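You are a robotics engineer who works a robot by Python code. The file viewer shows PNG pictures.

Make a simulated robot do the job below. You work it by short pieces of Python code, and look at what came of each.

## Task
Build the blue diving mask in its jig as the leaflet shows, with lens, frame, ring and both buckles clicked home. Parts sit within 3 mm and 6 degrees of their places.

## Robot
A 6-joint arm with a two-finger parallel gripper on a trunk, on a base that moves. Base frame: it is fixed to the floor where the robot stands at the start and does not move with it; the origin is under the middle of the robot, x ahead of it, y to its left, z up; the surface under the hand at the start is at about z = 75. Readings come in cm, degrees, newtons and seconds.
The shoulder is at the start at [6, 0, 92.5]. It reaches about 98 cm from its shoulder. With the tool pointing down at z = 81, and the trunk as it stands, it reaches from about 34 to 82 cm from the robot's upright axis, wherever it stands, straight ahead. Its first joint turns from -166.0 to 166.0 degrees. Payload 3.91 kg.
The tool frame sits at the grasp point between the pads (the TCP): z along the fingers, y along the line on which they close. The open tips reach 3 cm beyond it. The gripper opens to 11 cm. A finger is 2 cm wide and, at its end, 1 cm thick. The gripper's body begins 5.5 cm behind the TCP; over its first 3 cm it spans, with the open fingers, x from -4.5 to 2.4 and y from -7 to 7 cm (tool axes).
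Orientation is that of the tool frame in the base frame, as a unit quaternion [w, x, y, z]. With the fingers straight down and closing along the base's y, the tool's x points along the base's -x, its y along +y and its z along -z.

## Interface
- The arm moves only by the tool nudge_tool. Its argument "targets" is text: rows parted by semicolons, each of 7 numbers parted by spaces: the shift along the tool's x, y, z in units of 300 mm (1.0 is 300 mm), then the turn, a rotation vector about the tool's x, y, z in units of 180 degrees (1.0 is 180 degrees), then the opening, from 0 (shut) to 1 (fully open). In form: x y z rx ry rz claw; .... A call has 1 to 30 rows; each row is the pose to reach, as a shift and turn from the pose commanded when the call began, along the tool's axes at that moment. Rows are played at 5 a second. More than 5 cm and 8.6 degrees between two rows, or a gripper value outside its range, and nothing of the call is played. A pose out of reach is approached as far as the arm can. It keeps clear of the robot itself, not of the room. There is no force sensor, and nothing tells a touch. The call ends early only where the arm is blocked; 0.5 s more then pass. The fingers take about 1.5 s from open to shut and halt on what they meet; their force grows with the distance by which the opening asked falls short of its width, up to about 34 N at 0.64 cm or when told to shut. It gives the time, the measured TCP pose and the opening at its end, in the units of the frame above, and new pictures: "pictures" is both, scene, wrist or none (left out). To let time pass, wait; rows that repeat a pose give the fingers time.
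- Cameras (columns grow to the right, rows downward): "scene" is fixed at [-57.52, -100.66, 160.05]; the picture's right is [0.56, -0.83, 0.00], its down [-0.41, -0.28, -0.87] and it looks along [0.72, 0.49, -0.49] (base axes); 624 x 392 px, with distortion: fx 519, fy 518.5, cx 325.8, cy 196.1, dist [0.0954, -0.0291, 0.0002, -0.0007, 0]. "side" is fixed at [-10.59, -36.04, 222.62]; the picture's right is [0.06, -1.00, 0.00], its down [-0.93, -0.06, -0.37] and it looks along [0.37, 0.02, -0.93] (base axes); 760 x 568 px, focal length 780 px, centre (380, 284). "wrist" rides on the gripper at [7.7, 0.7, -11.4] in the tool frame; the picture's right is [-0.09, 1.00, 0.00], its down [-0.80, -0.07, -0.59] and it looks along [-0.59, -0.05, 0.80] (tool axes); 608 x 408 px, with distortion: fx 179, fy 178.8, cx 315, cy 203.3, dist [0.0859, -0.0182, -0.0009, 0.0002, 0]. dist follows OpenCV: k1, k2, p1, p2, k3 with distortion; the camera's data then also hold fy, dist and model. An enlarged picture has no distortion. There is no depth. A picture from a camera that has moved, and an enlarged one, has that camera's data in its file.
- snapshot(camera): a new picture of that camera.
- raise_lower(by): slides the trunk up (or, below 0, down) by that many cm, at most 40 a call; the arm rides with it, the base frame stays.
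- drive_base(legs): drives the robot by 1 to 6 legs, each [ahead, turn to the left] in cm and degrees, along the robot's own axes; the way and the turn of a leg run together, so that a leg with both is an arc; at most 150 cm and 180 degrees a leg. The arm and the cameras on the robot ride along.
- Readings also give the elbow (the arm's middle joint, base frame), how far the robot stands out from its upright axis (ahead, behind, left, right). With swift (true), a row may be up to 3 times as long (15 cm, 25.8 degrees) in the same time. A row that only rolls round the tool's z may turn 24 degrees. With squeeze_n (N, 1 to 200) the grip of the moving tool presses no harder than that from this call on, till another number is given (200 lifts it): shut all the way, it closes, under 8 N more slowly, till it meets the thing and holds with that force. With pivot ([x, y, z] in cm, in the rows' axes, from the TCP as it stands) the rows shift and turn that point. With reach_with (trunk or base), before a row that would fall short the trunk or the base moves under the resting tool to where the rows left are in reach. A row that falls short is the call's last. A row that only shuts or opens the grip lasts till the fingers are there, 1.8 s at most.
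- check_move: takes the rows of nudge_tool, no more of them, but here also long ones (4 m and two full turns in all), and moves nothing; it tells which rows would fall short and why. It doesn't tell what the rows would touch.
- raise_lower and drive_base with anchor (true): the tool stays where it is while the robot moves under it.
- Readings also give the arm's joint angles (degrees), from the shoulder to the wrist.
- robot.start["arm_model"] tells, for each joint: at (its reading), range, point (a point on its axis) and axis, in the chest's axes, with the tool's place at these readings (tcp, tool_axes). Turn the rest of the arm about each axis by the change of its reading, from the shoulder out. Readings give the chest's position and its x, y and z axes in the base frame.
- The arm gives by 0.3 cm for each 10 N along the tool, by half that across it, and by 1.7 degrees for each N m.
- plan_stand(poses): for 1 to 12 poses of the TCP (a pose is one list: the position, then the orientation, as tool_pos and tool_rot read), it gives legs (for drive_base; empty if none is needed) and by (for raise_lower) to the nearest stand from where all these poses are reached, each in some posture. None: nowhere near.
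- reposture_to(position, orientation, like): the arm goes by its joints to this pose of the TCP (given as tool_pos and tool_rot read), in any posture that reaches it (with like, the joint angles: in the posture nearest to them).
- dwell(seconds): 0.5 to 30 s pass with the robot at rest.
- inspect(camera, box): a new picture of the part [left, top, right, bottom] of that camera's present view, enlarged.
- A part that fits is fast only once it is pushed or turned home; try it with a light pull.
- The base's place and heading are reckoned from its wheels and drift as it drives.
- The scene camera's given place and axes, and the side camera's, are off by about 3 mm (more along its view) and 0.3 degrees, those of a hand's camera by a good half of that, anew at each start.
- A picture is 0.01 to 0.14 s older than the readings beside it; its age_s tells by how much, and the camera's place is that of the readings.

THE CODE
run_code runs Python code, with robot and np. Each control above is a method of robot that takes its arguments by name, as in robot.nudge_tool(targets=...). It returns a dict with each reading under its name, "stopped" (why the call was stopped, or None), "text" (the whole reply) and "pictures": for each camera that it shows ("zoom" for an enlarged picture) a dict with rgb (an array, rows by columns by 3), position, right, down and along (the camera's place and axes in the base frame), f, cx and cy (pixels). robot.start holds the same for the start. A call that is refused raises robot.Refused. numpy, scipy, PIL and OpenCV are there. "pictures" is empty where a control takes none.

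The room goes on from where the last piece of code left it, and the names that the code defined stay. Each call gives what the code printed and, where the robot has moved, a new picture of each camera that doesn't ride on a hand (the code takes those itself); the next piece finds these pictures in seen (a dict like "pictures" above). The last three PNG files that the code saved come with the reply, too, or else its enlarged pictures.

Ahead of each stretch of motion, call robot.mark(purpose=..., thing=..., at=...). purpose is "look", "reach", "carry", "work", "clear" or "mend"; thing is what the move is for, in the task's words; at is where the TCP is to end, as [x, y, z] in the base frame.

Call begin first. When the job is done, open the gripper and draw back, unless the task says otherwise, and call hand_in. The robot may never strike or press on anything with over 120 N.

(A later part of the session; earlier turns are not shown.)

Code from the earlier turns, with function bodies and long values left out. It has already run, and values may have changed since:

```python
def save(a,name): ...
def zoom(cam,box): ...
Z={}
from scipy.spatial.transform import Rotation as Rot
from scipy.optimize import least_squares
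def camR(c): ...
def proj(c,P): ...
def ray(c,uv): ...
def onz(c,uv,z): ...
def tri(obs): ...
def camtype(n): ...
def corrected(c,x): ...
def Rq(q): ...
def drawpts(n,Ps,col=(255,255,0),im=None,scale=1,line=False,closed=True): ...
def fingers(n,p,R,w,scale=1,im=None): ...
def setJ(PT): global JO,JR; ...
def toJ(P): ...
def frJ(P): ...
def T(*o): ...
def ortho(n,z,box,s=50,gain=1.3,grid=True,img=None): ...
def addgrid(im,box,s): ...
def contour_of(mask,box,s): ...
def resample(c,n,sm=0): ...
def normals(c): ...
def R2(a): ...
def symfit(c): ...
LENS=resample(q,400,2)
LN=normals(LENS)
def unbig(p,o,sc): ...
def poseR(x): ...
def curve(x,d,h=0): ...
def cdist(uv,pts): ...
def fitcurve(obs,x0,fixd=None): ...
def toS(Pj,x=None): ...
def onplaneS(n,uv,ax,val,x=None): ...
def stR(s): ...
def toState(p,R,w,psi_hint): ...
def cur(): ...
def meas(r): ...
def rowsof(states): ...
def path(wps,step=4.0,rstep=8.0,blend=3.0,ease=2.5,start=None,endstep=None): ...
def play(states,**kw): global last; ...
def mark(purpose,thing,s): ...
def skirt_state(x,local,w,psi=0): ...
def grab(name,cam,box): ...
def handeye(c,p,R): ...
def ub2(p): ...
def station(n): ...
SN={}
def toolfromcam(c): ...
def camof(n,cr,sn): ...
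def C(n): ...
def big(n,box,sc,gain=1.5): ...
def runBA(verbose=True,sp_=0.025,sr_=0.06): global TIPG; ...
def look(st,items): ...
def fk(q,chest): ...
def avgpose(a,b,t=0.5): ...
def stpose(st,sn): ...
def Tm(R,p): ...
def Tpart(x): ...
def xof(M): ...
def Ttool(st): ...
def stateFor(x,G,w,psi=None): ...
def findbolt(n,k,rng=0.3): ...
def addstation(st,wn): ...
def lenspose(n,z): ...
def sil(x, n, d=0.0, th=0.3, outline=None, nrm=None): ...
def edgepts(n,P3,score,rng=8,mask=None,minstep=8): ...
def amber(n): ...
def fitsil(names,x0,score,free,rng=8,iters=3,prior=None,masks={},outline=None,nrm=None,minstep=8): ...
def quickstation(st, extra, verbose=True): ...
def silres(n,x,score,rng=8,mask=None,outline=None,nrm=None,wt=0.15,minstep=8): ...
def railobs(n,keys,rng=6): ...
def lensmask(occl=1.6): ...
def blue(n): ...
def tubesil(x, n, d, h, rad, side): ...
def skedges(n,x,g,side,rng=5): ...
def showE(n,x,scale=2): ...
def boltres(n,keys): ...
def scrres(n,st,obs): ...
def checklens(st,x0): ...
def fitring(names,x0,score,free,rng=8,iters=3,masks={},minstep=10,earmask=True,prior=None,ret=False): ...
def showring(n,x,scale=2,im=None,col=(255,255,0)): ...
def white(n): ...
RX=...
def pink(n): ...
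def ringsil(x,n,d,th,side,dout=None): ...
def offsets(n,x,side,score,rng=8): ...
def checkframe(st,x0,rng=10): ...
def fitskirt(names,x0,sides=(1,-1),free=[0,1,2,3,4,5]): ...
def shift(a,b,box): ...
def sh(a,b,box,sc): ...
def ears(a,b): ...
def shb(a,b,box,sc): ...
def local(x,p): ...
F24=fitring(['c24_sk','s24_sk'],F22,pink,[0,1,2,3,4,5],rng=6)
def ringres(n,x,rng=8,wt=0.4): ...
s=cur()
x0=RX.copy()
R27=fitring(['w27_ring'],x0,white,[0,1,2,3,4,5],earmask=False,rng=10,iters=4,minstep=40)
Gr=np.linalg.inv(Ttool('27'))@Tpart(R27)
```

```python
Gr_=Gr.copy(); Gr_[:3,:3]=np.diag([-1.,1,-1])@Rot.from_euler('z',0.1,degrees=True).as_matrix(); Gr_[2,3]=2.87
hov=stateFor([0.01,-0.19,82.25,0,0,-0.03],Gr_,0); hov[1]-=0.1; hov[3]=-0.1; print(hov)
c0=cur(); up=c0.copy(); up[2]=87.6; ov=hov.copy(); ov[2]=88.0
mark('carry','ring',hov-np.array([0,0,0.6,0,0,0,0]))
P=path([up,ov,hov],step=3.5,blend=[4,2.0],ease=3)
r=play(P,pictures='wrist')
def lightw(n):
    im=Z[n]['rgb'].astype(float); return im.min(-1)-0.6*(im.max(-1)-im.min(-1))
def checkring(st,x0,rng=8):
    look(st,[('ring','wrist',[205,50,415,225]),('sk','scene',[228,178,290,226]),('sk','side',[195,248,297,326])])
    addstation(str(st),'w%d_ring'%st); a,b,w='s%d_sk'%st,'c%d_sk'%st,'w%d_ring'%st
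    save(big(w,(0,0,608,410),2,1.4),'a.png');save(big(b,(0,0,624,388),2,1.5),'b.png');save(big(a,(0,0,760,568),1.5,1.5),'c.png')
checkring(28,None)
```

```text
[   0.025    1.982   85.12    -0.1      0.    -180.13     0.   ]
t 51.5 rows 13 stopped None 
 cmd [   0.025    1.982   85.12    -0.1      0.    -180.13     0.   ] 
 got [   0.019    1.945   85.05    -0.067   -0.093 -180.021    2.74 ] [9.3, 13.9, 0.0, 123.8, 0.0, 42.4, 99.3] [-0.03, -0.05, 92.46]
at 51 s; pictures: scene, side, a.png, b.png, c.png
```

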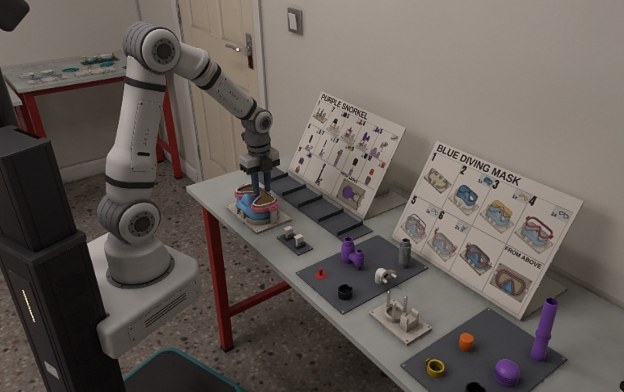

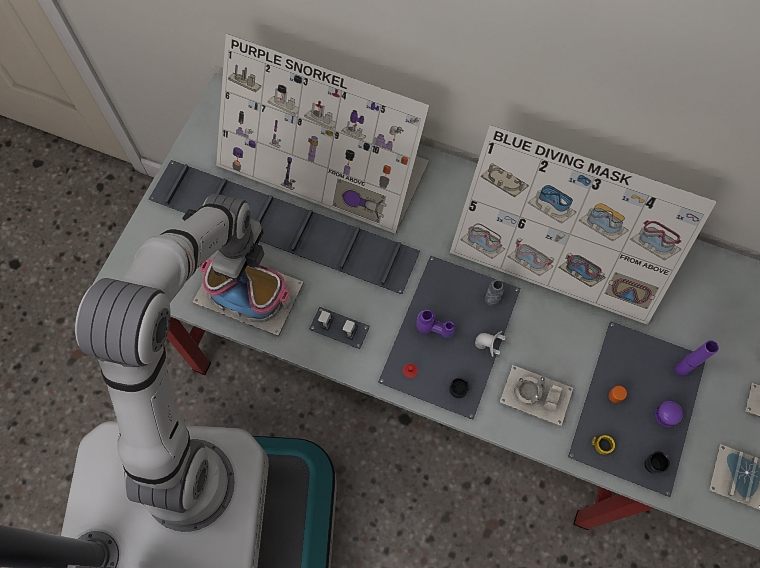

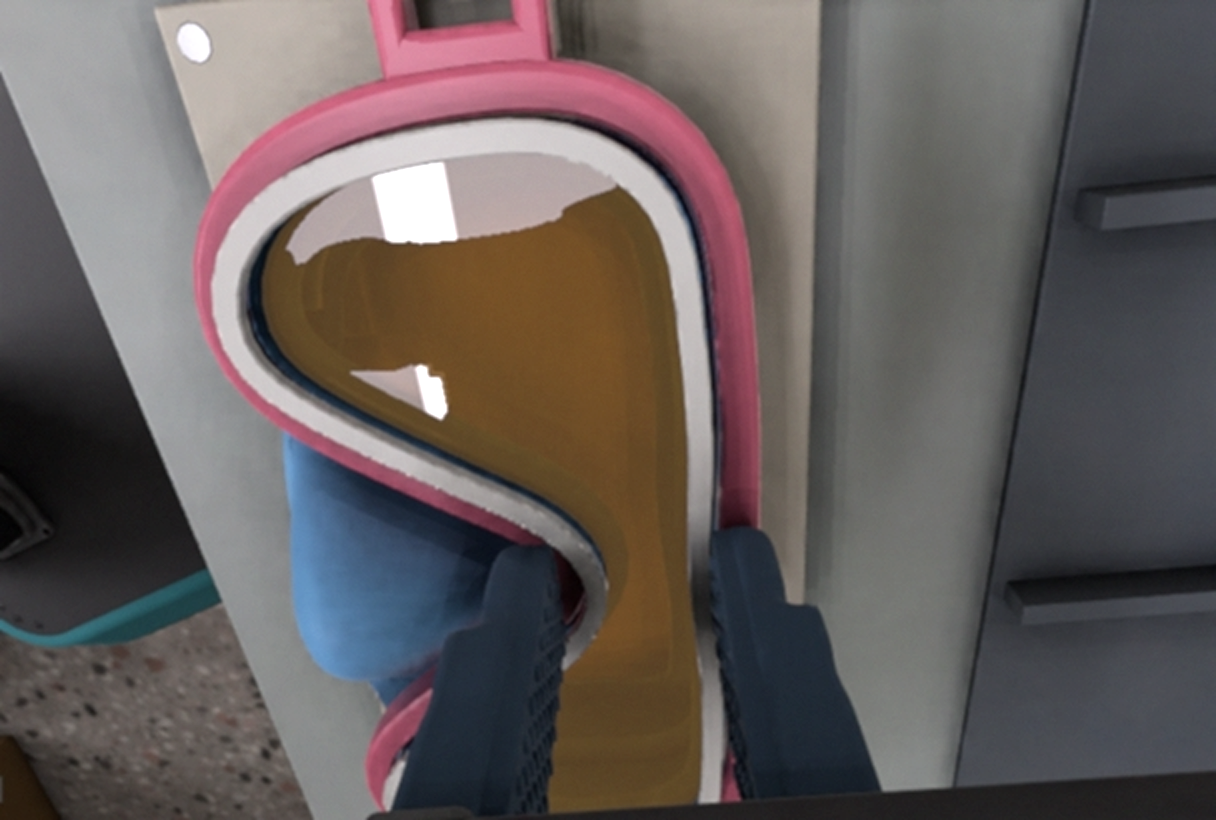

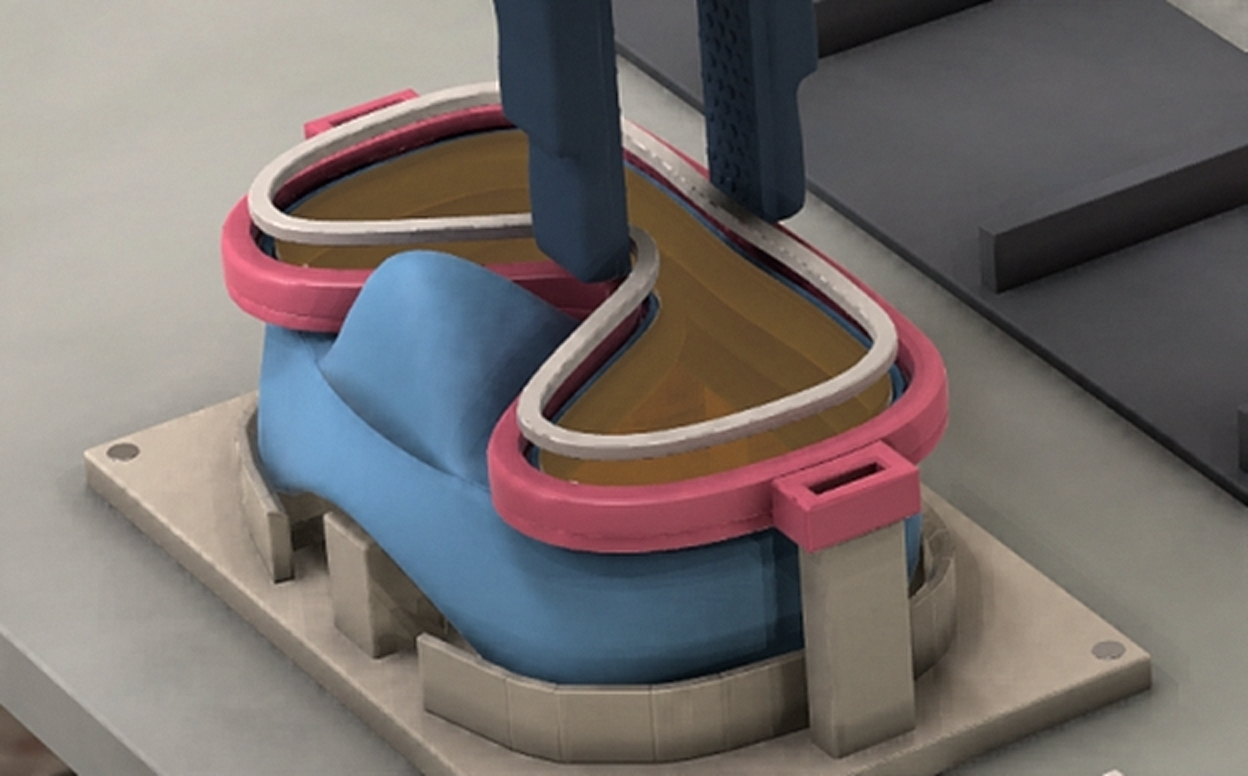

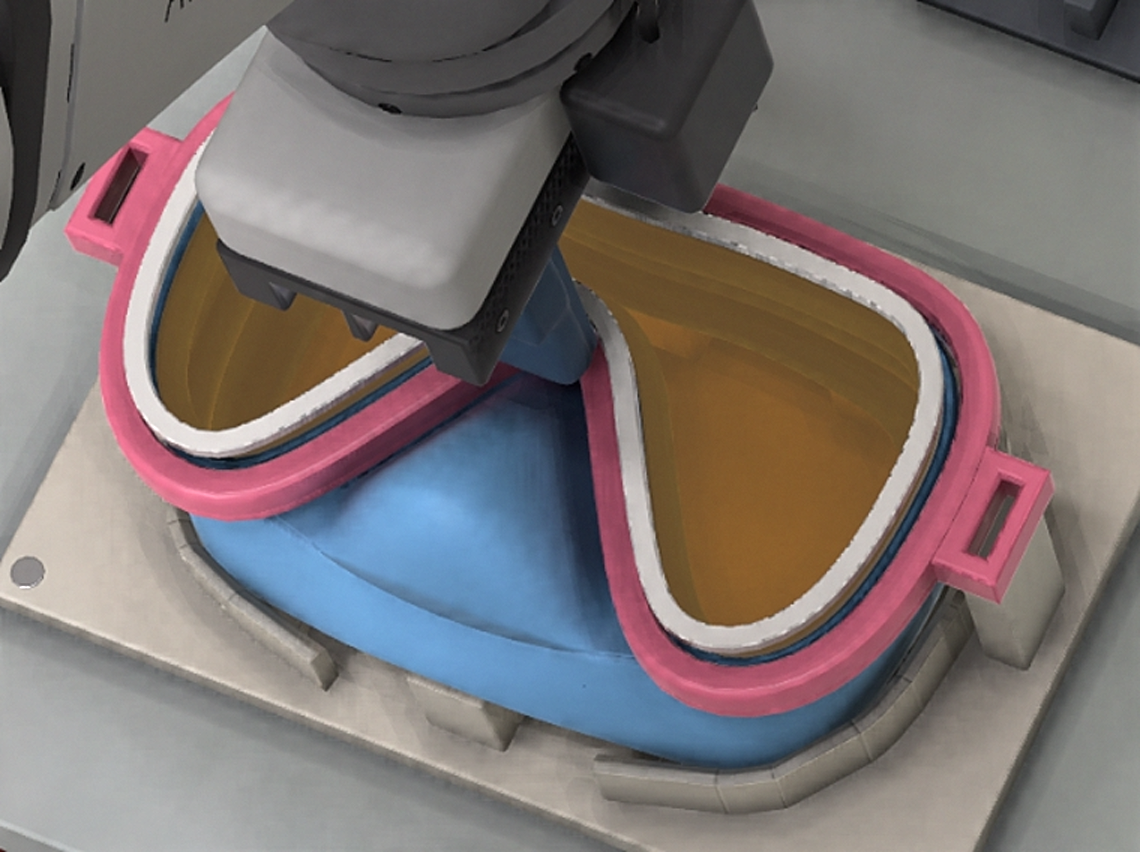

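```python
def green(n): return Z[n]['rgb'][...,1].astype(float)
def fittop(names,x0,free,rng=6,iters=4,minstep=25,dout=0.21,din=-0.20,extra=None):
    x=np.array(x0[:6],float)
    def cur3(xx,d): return np.c_[LENS+d*LN,np.zeros(400)]@poseR(xx).T+xx[:3]
    for it in range(iters):
        E={}
        for n in names:
            cam=toS(toJ(C(n)['position']),x)
            for sd,d in ((1,dout),(-1,din)):
                el=np.sum((cam[:2]-LENS)*LN*sd,1)/cam[2]; m=el<0.03
                E[n,sd]=edgepts(n,cur3(x,d),green(n)*sd,rng if it==0 else max(3,rng/2),m,minstep)[0]
        def f(y):
            xx=x.copy(); xx[free]+=y
            return np.concatenate([cdist(proj(C(n),frJ(cur3(xx,d))),E[n,sd]) for n in names for sd,d in ((1,dout),(-1,din)) if len(E[n,sd])])
        o=least_squares(f,np.full(len(free),1e-3),loss='cauchy',f_scale=0.7,x_scale=0.1); x[free]+=o.x
    print(x,{k:len(v) for k,v in E.items()},np.median(np.abs(o.fun)).round(2)); return np.r_[x,dout,0.0,din,0.0]
print('rack ref'); fittop(['s_ring','c_frame'],RX,[0,1,2,3,4,5])
R28=fittop(['s28_sk','c28_sk'],[0.01,-0.22,82.2,0,0,0],[0,1,2,3,4,5])
def fitframe_outer(names,x0,free=[0,1,2,3,4,5],rng=5):
    x=np.array(x0,float); m=~((np.abs(LENS[:,0])>6.5)&(LENS[:,1]>-1.5)&(LENS[:,1]<2.4))
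    for it in range(3):
        E={n:edgepts(n,ringsil(x,n,x[6],x[7],1),pink(n),rng if it==0 else 3,m,25)[0] for n in names}
        def f(y):
            xx=x.copy(); xx[free]+=y
            return np.concatenate([cdist(proj(C(n),frJ(ringsil(xx,n,xx[6],xx[7],1))),E[n]) for n in names if len(E[n])])
        o=least_squares(f,np.full(len(free),1e-3),loss='cauchy',f_scale=0.7,x_scale=0.1); x[free]+=o.x
    print(x[:6],{k:len(v) for k,v in E.items()},np.median(np.abs(o.fun)).round(2)); return x
F28=fitframe_outer(['s28_sk','c24_sk'],F24)
save(showring('s28_sk',F28,1.5,im=showring('s28_sk',R28,1.5),col=(0,255,0)),'a.png');save(showring('c28_sk',R28),'b.png')
```

```text
rack ref
[19.451 16.555 77.134  0.026 -0.074 -1.618] {('s_ring', 1): 188, ('s_ring', -1): 220, ('c_frame', 1): 234, ('c_frame', -1): 169} 0.25
[-0.059 -0.309 82.282 -0.351 -0.209  0.184] {('s28_sk', 1): 156, ('s28_sk', -1): 139, ('c28_sk', 1): 161, ('c28_sk', -1): 135} 0.25
[ 0.002 -0.18  80.97  -0.253 -0.133  0.012] {'s28_sk': 197, 'c24_sk': 263} 0.24
at 51 s; pictures: a.png, b.png
```

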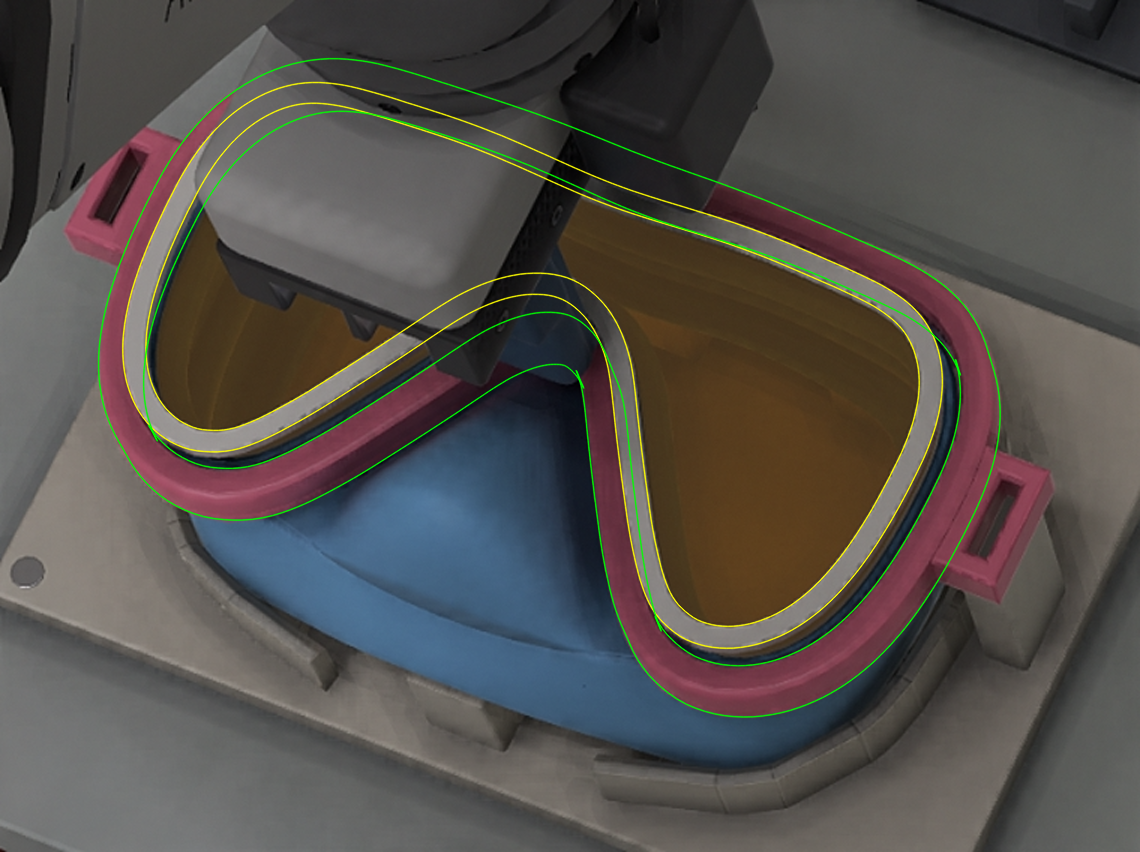

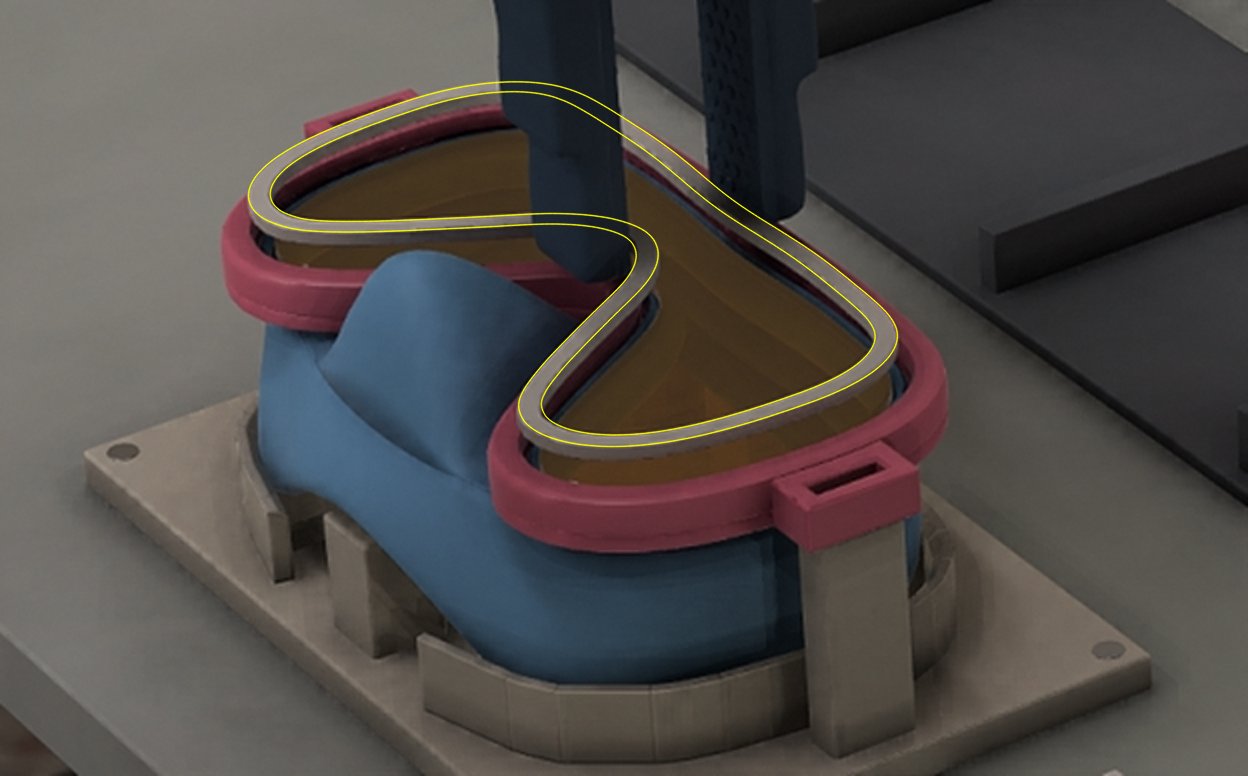

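```python
s=cur(); s[0]+=0.04; s[1]+=0.11; s[5]-=0.13; s1=s.copy(); s1[2]-=0.25; s[2]-=0.52
r=play([s1,s],pictures='wrist')
checkring(29,None)
R29=fittop(['s29_sk','c29_sk'],[0.0,-0.19,81.76,-0.3,-0.2,0],[0,1,2,3,4,5])
```

```text
t 52.1 rows 2 stopped None 
 cmd [   0.065    2.092   84.6     -0.1      0.    -180.26     0.   ] 
 got [  -0.029    2.119   84.62    -0.067   -0.093 -179.954    2.74 ] [9.4, 14.6, 0.0, 123.6, 0.0, 41.8, 99.1] [-0.04, -0.05, 92.45]
[ 0.002 -0.065 81.866 -0.264 -0.226  0.222] {('s29_sk', 1): 156, ('s29_sk', -1): 140, ('c29_sk', 1): 191, ('c29_sk', -1): 135} 0.25
at 52 s; pictures: scene, side, a.png, b.png, c.png
```

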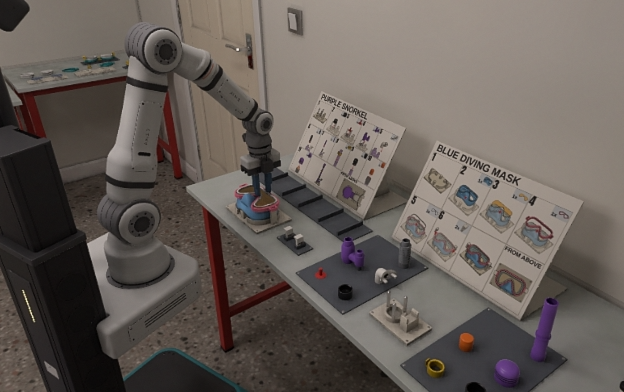

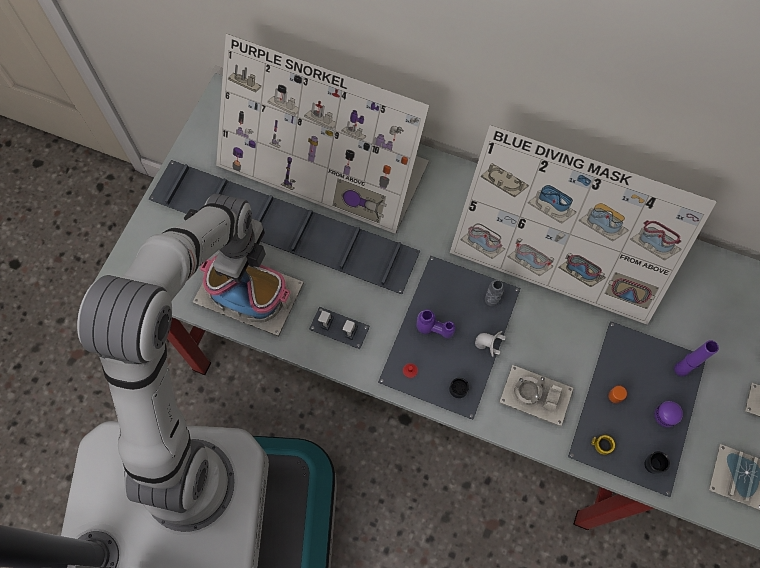

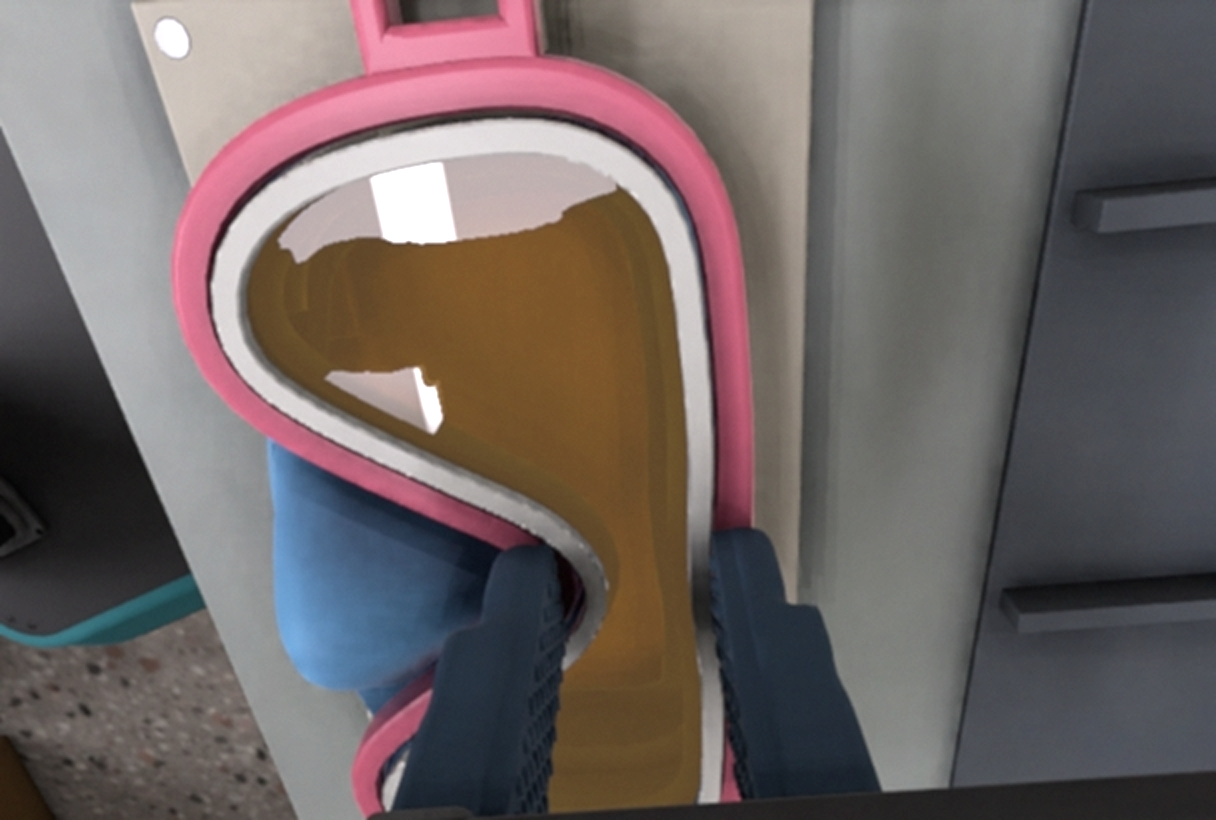

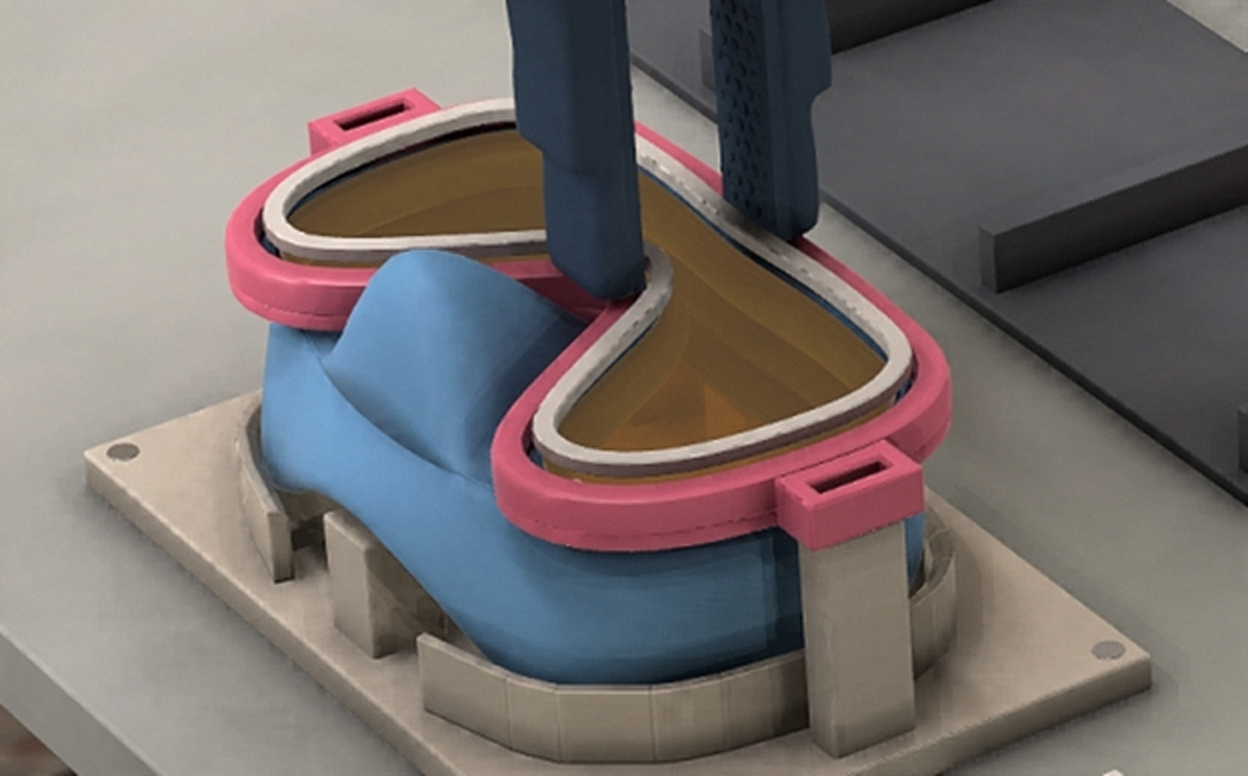

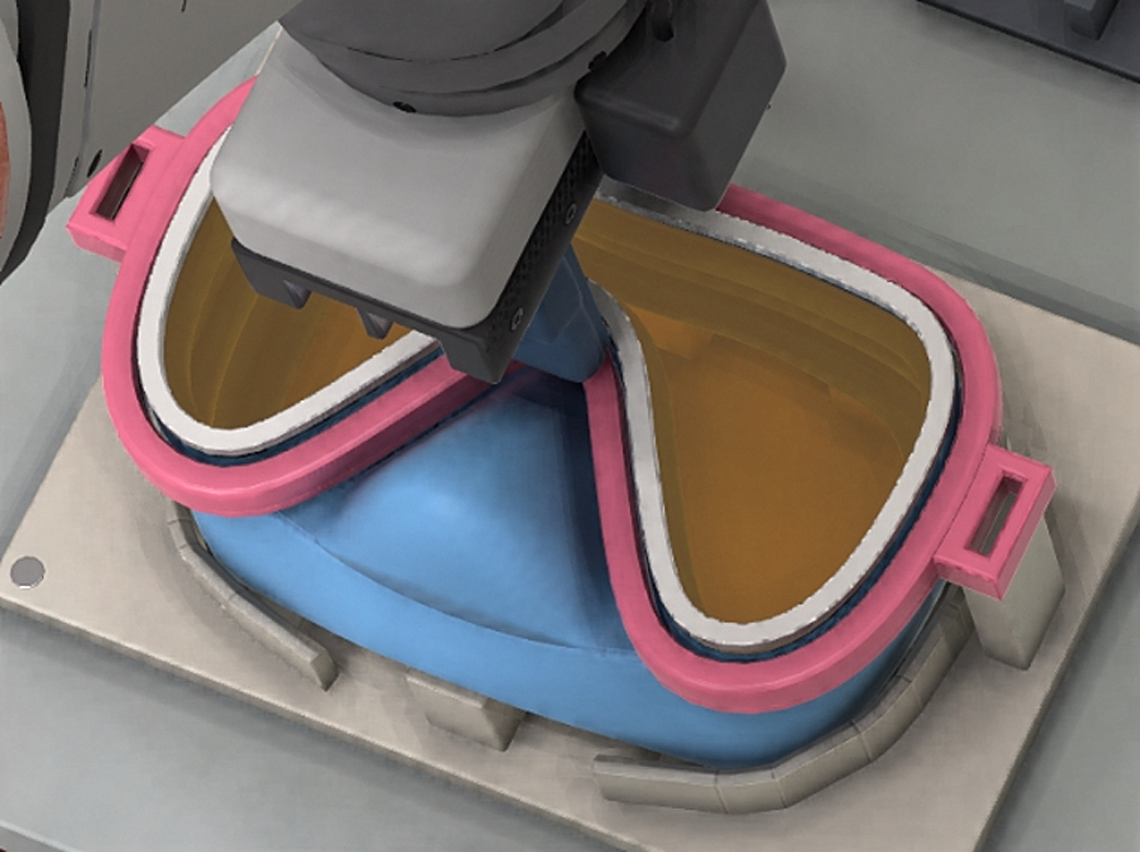

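```python
F29=fitframe_outer(['s29_sk','c29_sk'],F28+np.r_[0,0.07,np.zeros(8)],rng=6)
F28b=fitframe_outer(['s28_sk','c28_sk'],F28,rng=6)
def fr_shift(a,b):
    s_=Z[a]['f']/153.5
    print('L',sh(a,b,(45,120,90,180),s_),'R',sh(a,b,(630,295,710,405),s_),'lobe',sh(a,b,(440,450,540,485),s_))
fr_shift('s28_sk','s29_sk')
br=boltres('w29_ring',['Jnl']); quickstation('29',br)
br=boltres('w28_ring',['Jnl']); quickstation('28',br)
```

```text
[ 0.009 -0.104 80.973 -0.244 -0.15  -0.04 ] {'s29_sk': 192, 'c29_sk': 198} 0.25
[ 0.007 -0.182 80.982 -0.114 -0.126 -0.017] {'s28_sk': 197, 'c28_sk': 153} 0.25
L (array([ 0.038, -0.067], dtype=float32), 0.984) R (array([ 0.034, -0.062], dtype=float32), 0.998) lobe (array([ 0.035, -0.064], dtype=float32), 0.994)
[('Jnl', np.float64(3.7), array([-0.03, -0.1 , -0.  ]))]
29 true [  -0.022    2.215   84.634    0.007   -0.038 -179.92 ] cmd [   0.065    2.092   84.6     -0.1      0.    -180.26 ] rms 0.4
[('Jnl', np.float64(3.8), array([ 0.  , -0.08, -0.  ]))]
28 true [  -0.076    1.982   85.033   -0.009   -0.023 -180.079] cmd [   0.065    2.092   84.6     -0.1      0.    -180.26 ] rms 0.3
at 52 s; pictures: none, as the robot has not moved
```

```python
s=cur(); s[6]=3.4
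mark('clear','ring',s+np.array([0,0,0.8,0,0,0,0]))
s1=s.copy(); s1[2]+=0.85
s2=s1.copy(); s2[6]=0; s2[1]=2.28; s2[0]=0.06
r=play([s,s1,s2],pictures='wrist',squeeze_n=200)
checkring(30,None)
R30=fittop(['s30_sk','c30_sk'],R29,[0,1,2,3,4,5]); F30=fitframe_outer(['s30_sk','c30_sk'],F29)
br=boltres('w30_ring',['Jnl']); quickstation('30',br)
```

```text
t 53.5 rows 3 stopped None 
 cmd [   0.06    2.28   85.45   -0.1     0.   -180.26    0.  ] 
 got [   0.003    2.308   85.28    -0.       0.    -180.274    0.02 ] [9.5, 14.0, 0.0, 122.9, 0.0, 43.1, 99.3] [-0.04, -0.05, 92.45]
[-0.01  -0.09  81.765 -0.085 -0.119 -0.23 ] {('s30_sk', 1): 152, ('s30_sk', -1): 157, ('c30_sk', 1): 186, ('c30_sk', -1): 162} 0.25
[ 0.008 -0.103 80.974 -0.211 -0.13  -0.045] {'s30_sk': 206, 'c30_sk': 210} 0.25
[('Jnl', np.float64(3.9), array([-0.05, -0.09, -0.  ]))]
30 true [   0.011    2.329   85.309    0.035    0.024 -180.291] cmd [   0.06    2.28   85.45   -0.1     0.   -180.26] rms 0.39
at 54 s; pictures: scene, side, a.png, b.png, c.png
```

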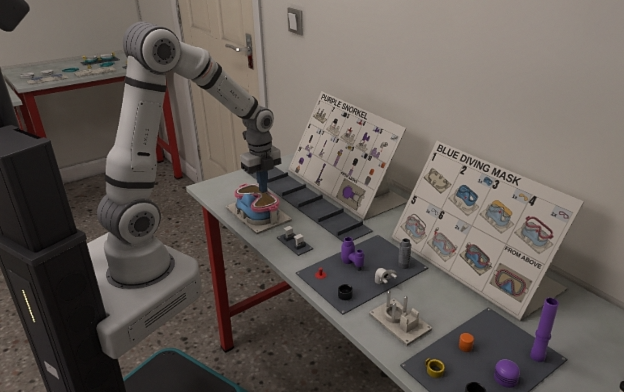

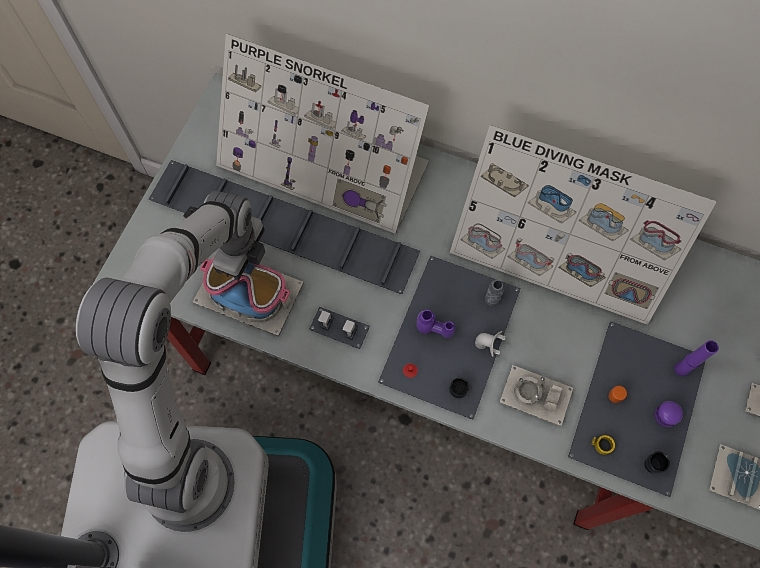

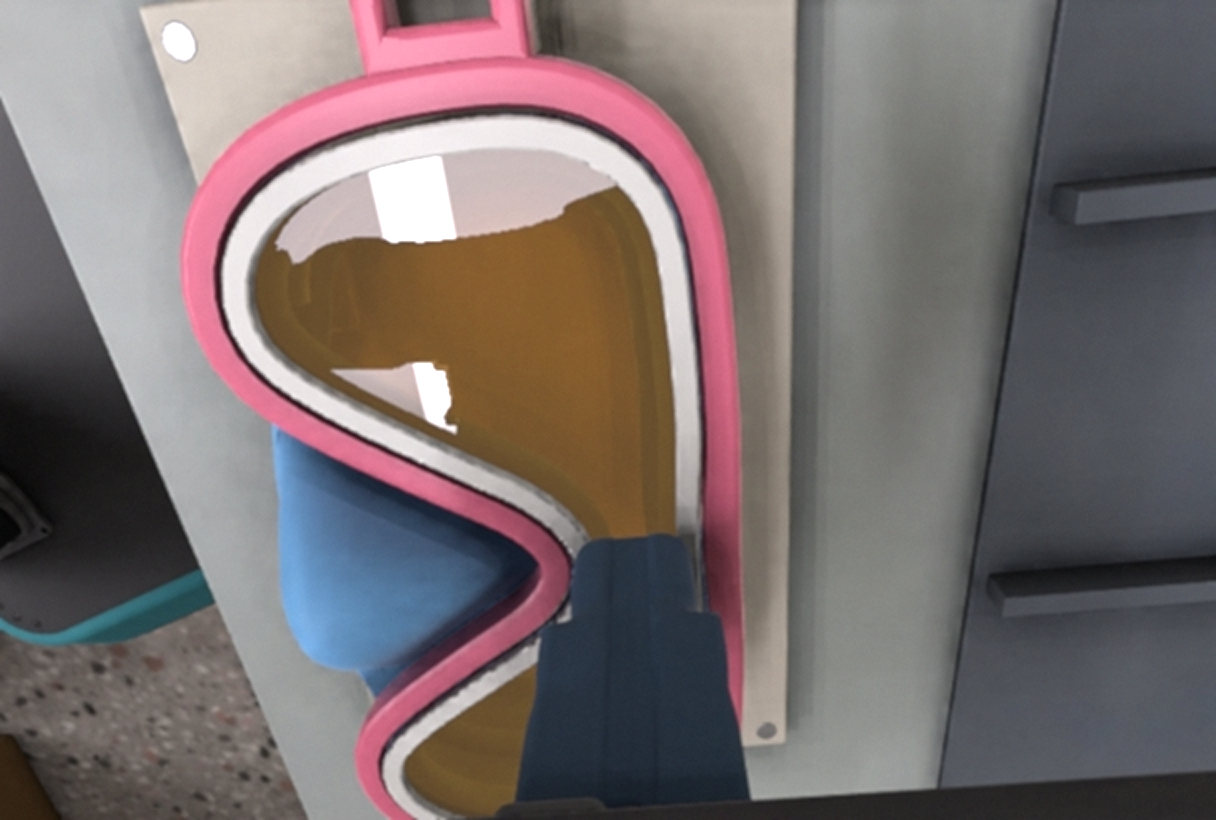

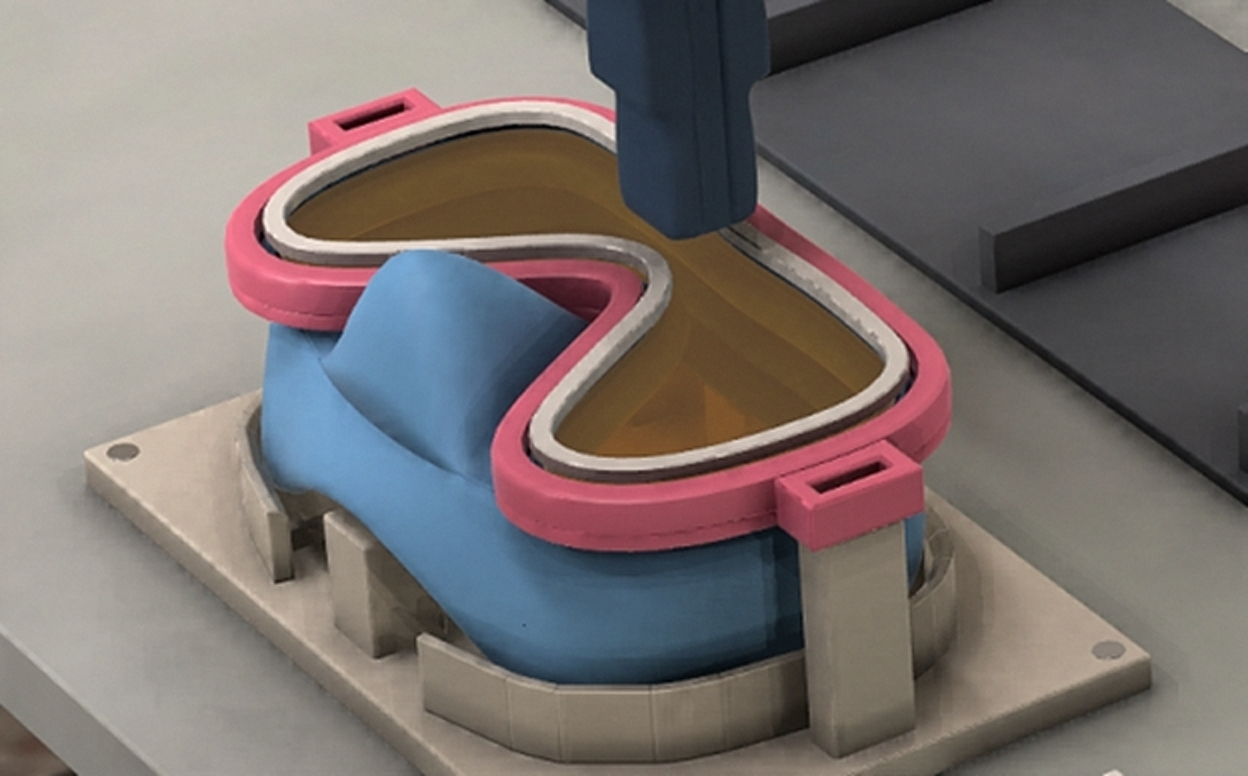

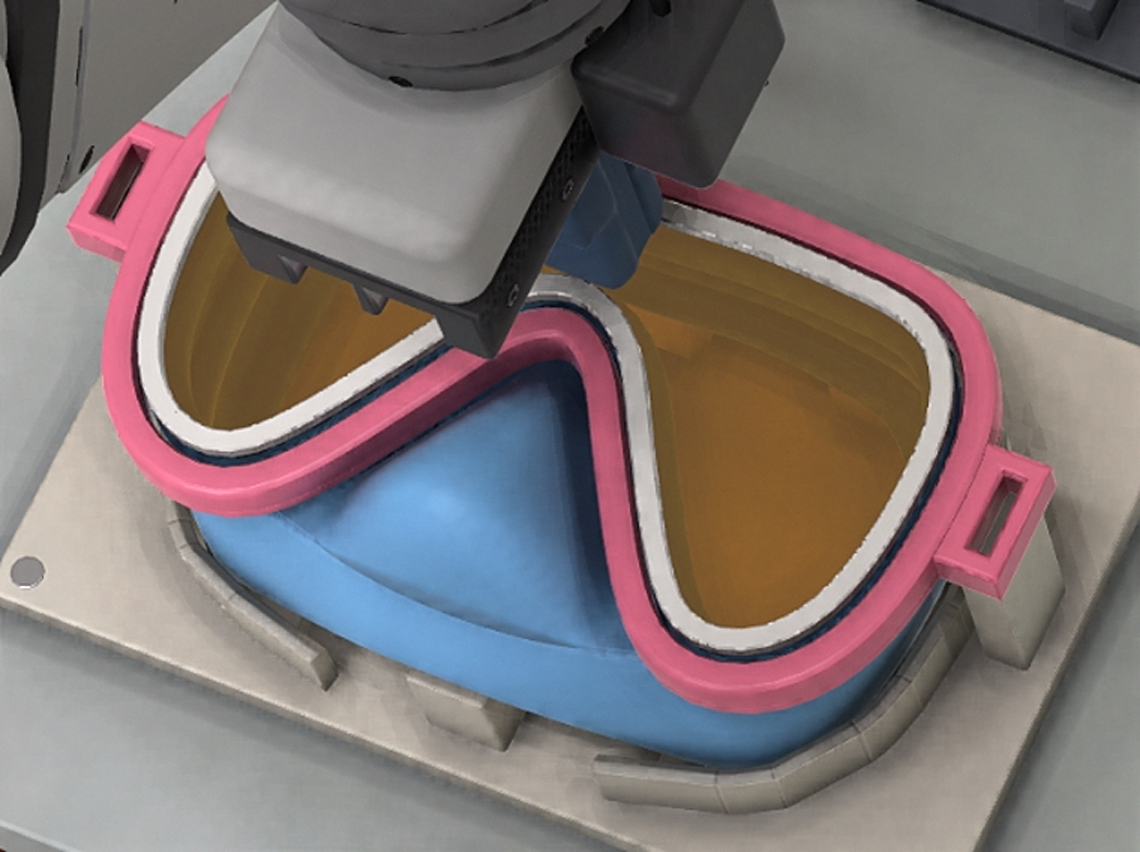

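```python
s=cur(); rows=[]
for z in (84.95,84.65,84.35,84.05,83.8):
    t=s.copy(); t[2]=z; rows.append(t)
mark('work','ring',np.r_[s[:2],84.6])
r=play(rows,pictures='wrist')
checkring(31,None)
x0=R30.copy(); x0[2]-=0.13
R31=fittop(['s31_sk','c31_sk'],x0,[0,1,2,3,4,5]); F31=fitframe_outer(['s31_sk','c31_sk'],F30)
```

```text
t 54.7 rows 5 stopped None 
 cmd [   0.06    2.28   83.8    -0.1     0.   -180.26    0.  ] 
 got [  -0.038    2.21    84.57     0.067    0.093 -180.274    0.02 ] [9.5, 15.0, 0.0, 123.4, 0.0, 41.6, 99.3] [-0.08, 0.0, 92.47]
[ 0.015 -0.106 81.631 -0.251 -0.113 -0.258] {('s31_sk', 1): 166, ('s31_sk', -1): 144, ('c31_sk', 1): 189, ('c31_sk', -1): 152} 0.25
[ 0.007 -0.096 80.965 -0.314 -0.11  -0.037] {'s31_sk': 201, 'c31_sk': 202} 0.25
at 55 s; pictures: scene, side, a.png, b.png, c.png
```

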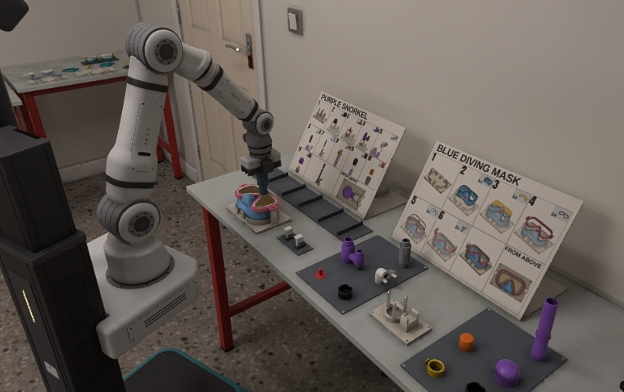

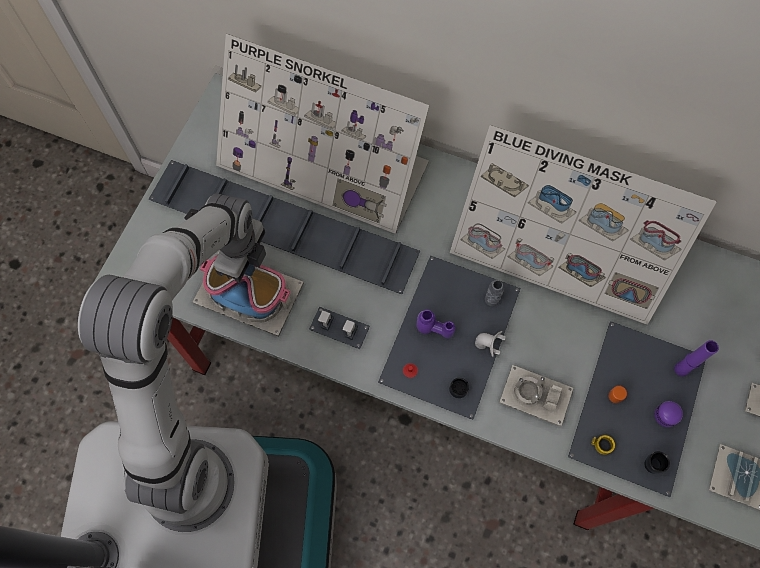

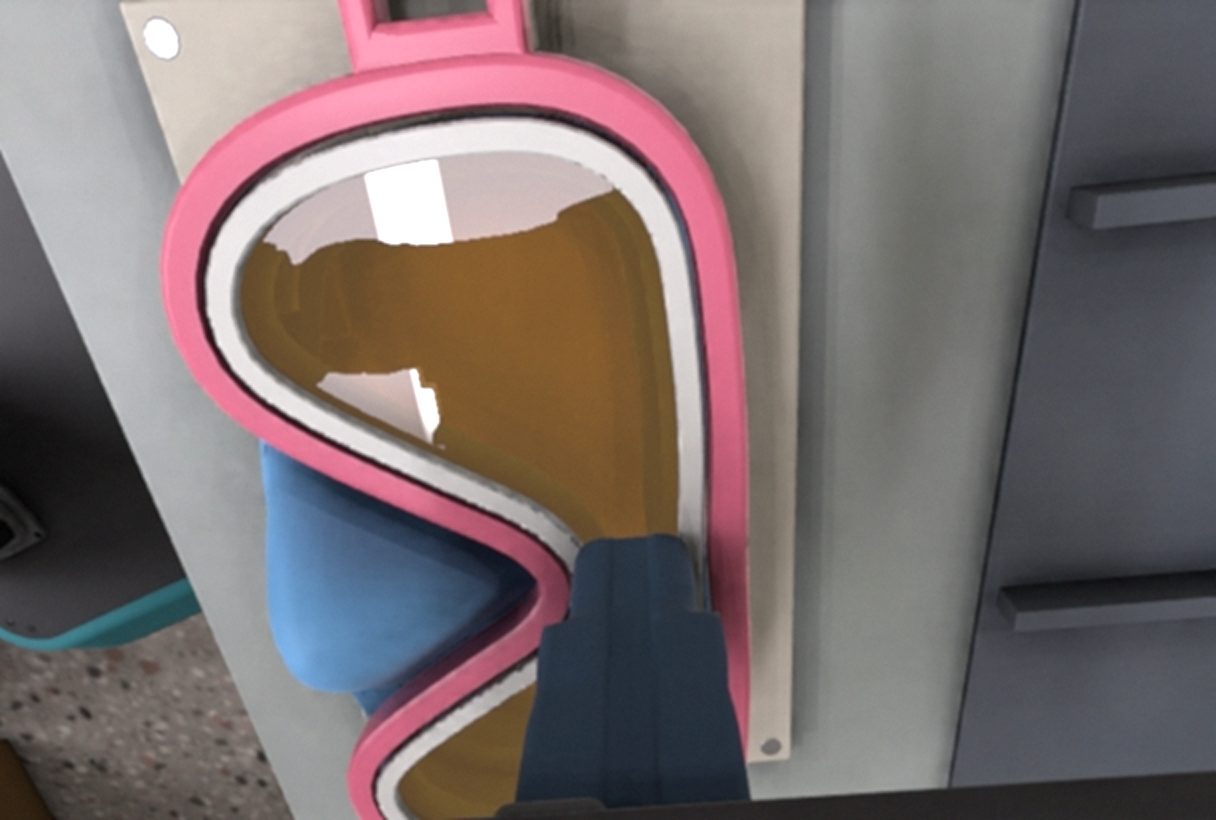

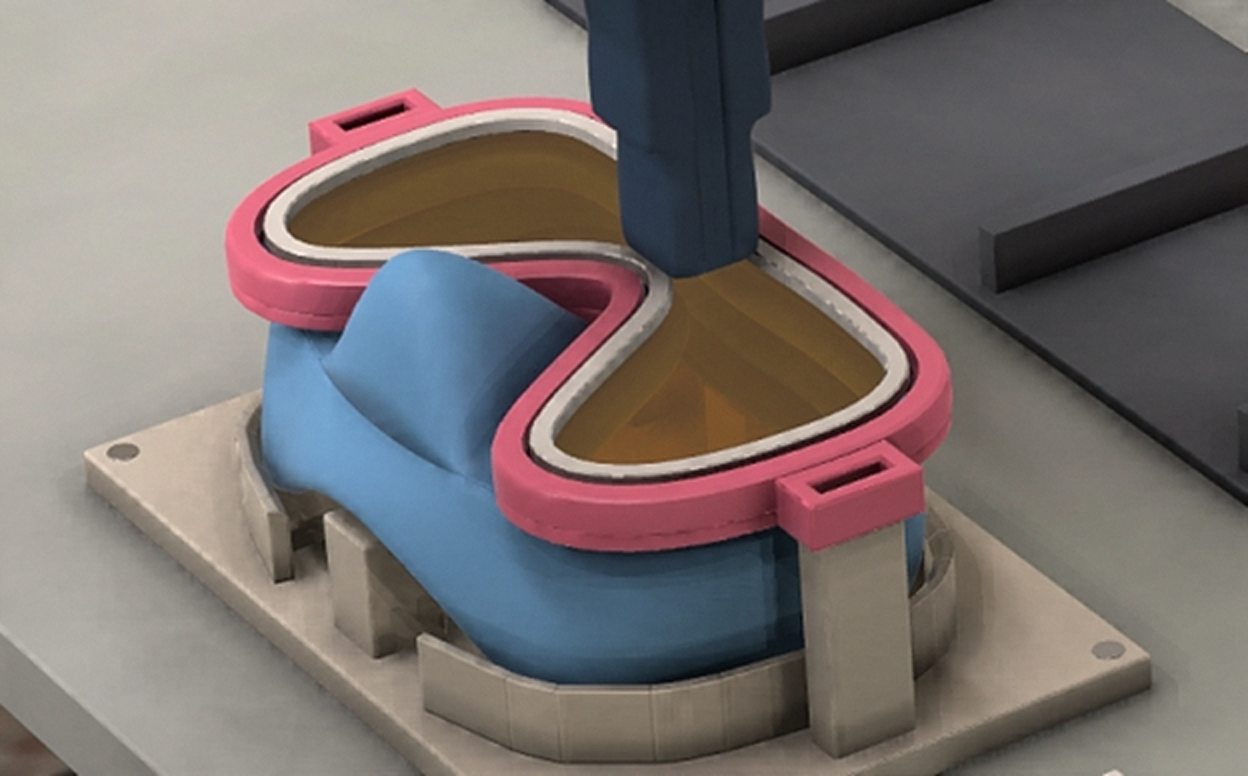

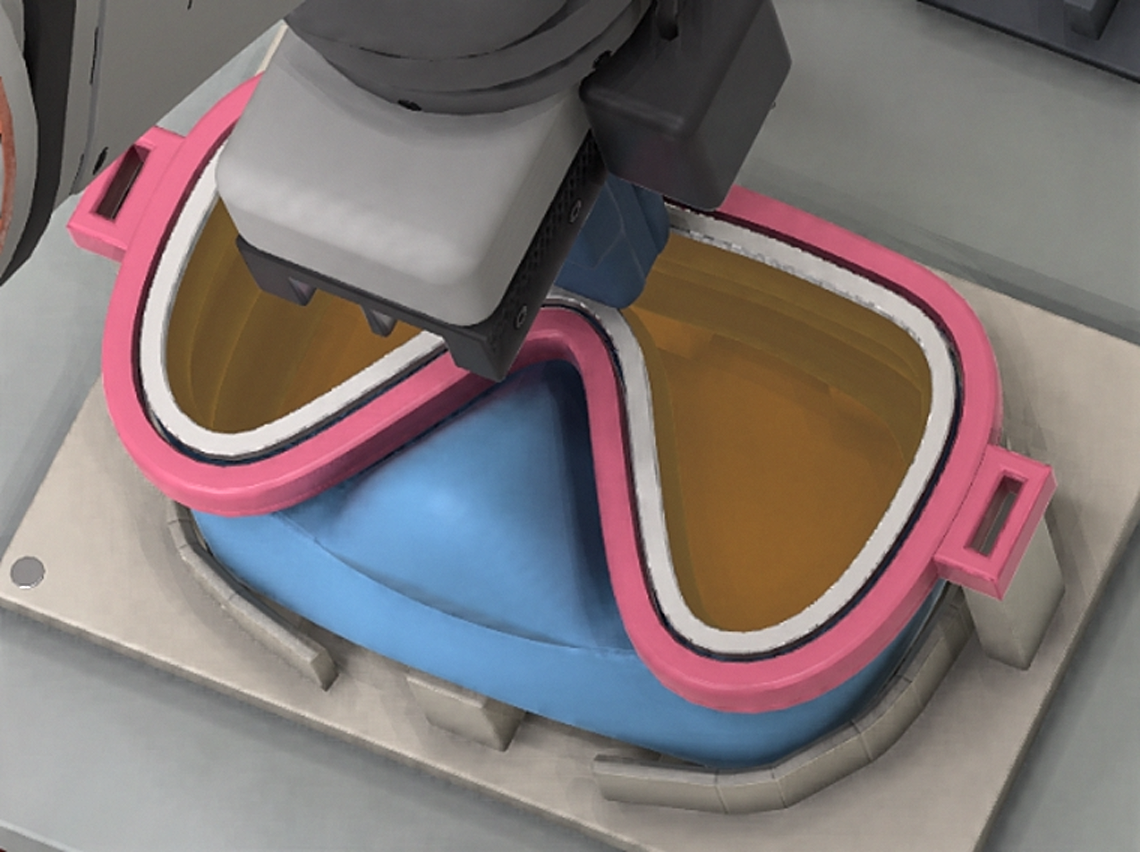

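```python
s=cur(); up=s.copy(); up[2]=87.0; up[6]=0.5
hb=np.array([17.0,-0.05,83.0,-0.1,0,-180,4.0]); ov=hb.copy(); ov[2]=86.8
P=path([up,ov,hb],step=3.2,blend=[1.3,2.5]); print(P[:,[0,1,2,6]])
mark('reach','buckle',hb-np.array([0,0,1.7,0,0,0,0]))
r=play(P,pictures='wrist')
look(32,[('all','wrist',[170,0,470,230]),('bk','wrist',[262,105,372,190]),('bk','scene',[268,212,320,255]),('sk','scene',[228,178,290,226]),('sk','side',[195,248,297,326]),('bk','side',[295,290,380,354])])
addstation('32','w32_all')
R32=fittop(['c32_sk'],R31,[0,1,3,4,5]); 
save(big('w32_all',(0,0,608,410),2,1.3),'a.png');save(big('w32_bk',(0,0,608,410),2,1.5),'b.png');save(big('c32_sk',(0,0,624,388),2,1.5),'c.png')
```

```text
[[ 0.06   2.28  84.397  0.093]
 [ 0.115  2.272 86.182  0.384]
 [ 2.702  1.917 86.969  1.046]
 [ 5.657  1.51  86.934  1.656]
 [ 8.613  1.104 86.899  2.267]
 [11.568  0.697 86.864  2.878]
 [14.524  0.291 86.829  3.488]
 [16.853 -0.03  85.372  3.97 ]
 [17.    -0.05  83.597  4.   ]
 [17.    -0.05  83.     4.   ]]
t 57.1 rows 10 stopped None 
 cmd [  17.     -0.05   83.     -0.1     0.   -180.      4.  ] 
 got [  16.969   -0.01    83.1     -0.16    -0.026 -180.114    4.   ] [33.6, 14.8, 0.0, 126.7, -0.1, 38.6, 75.1] [0.11, 0.01, 92.5]
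[-0.013 -0.106 81.631 -0.011 -0.129 -0.16 ] {('c32_sk', 1): 169, ('c32_sk', -1): 142} 0.25
at 57 s; pictures: scene, side, a.png, b.png, c.png
```

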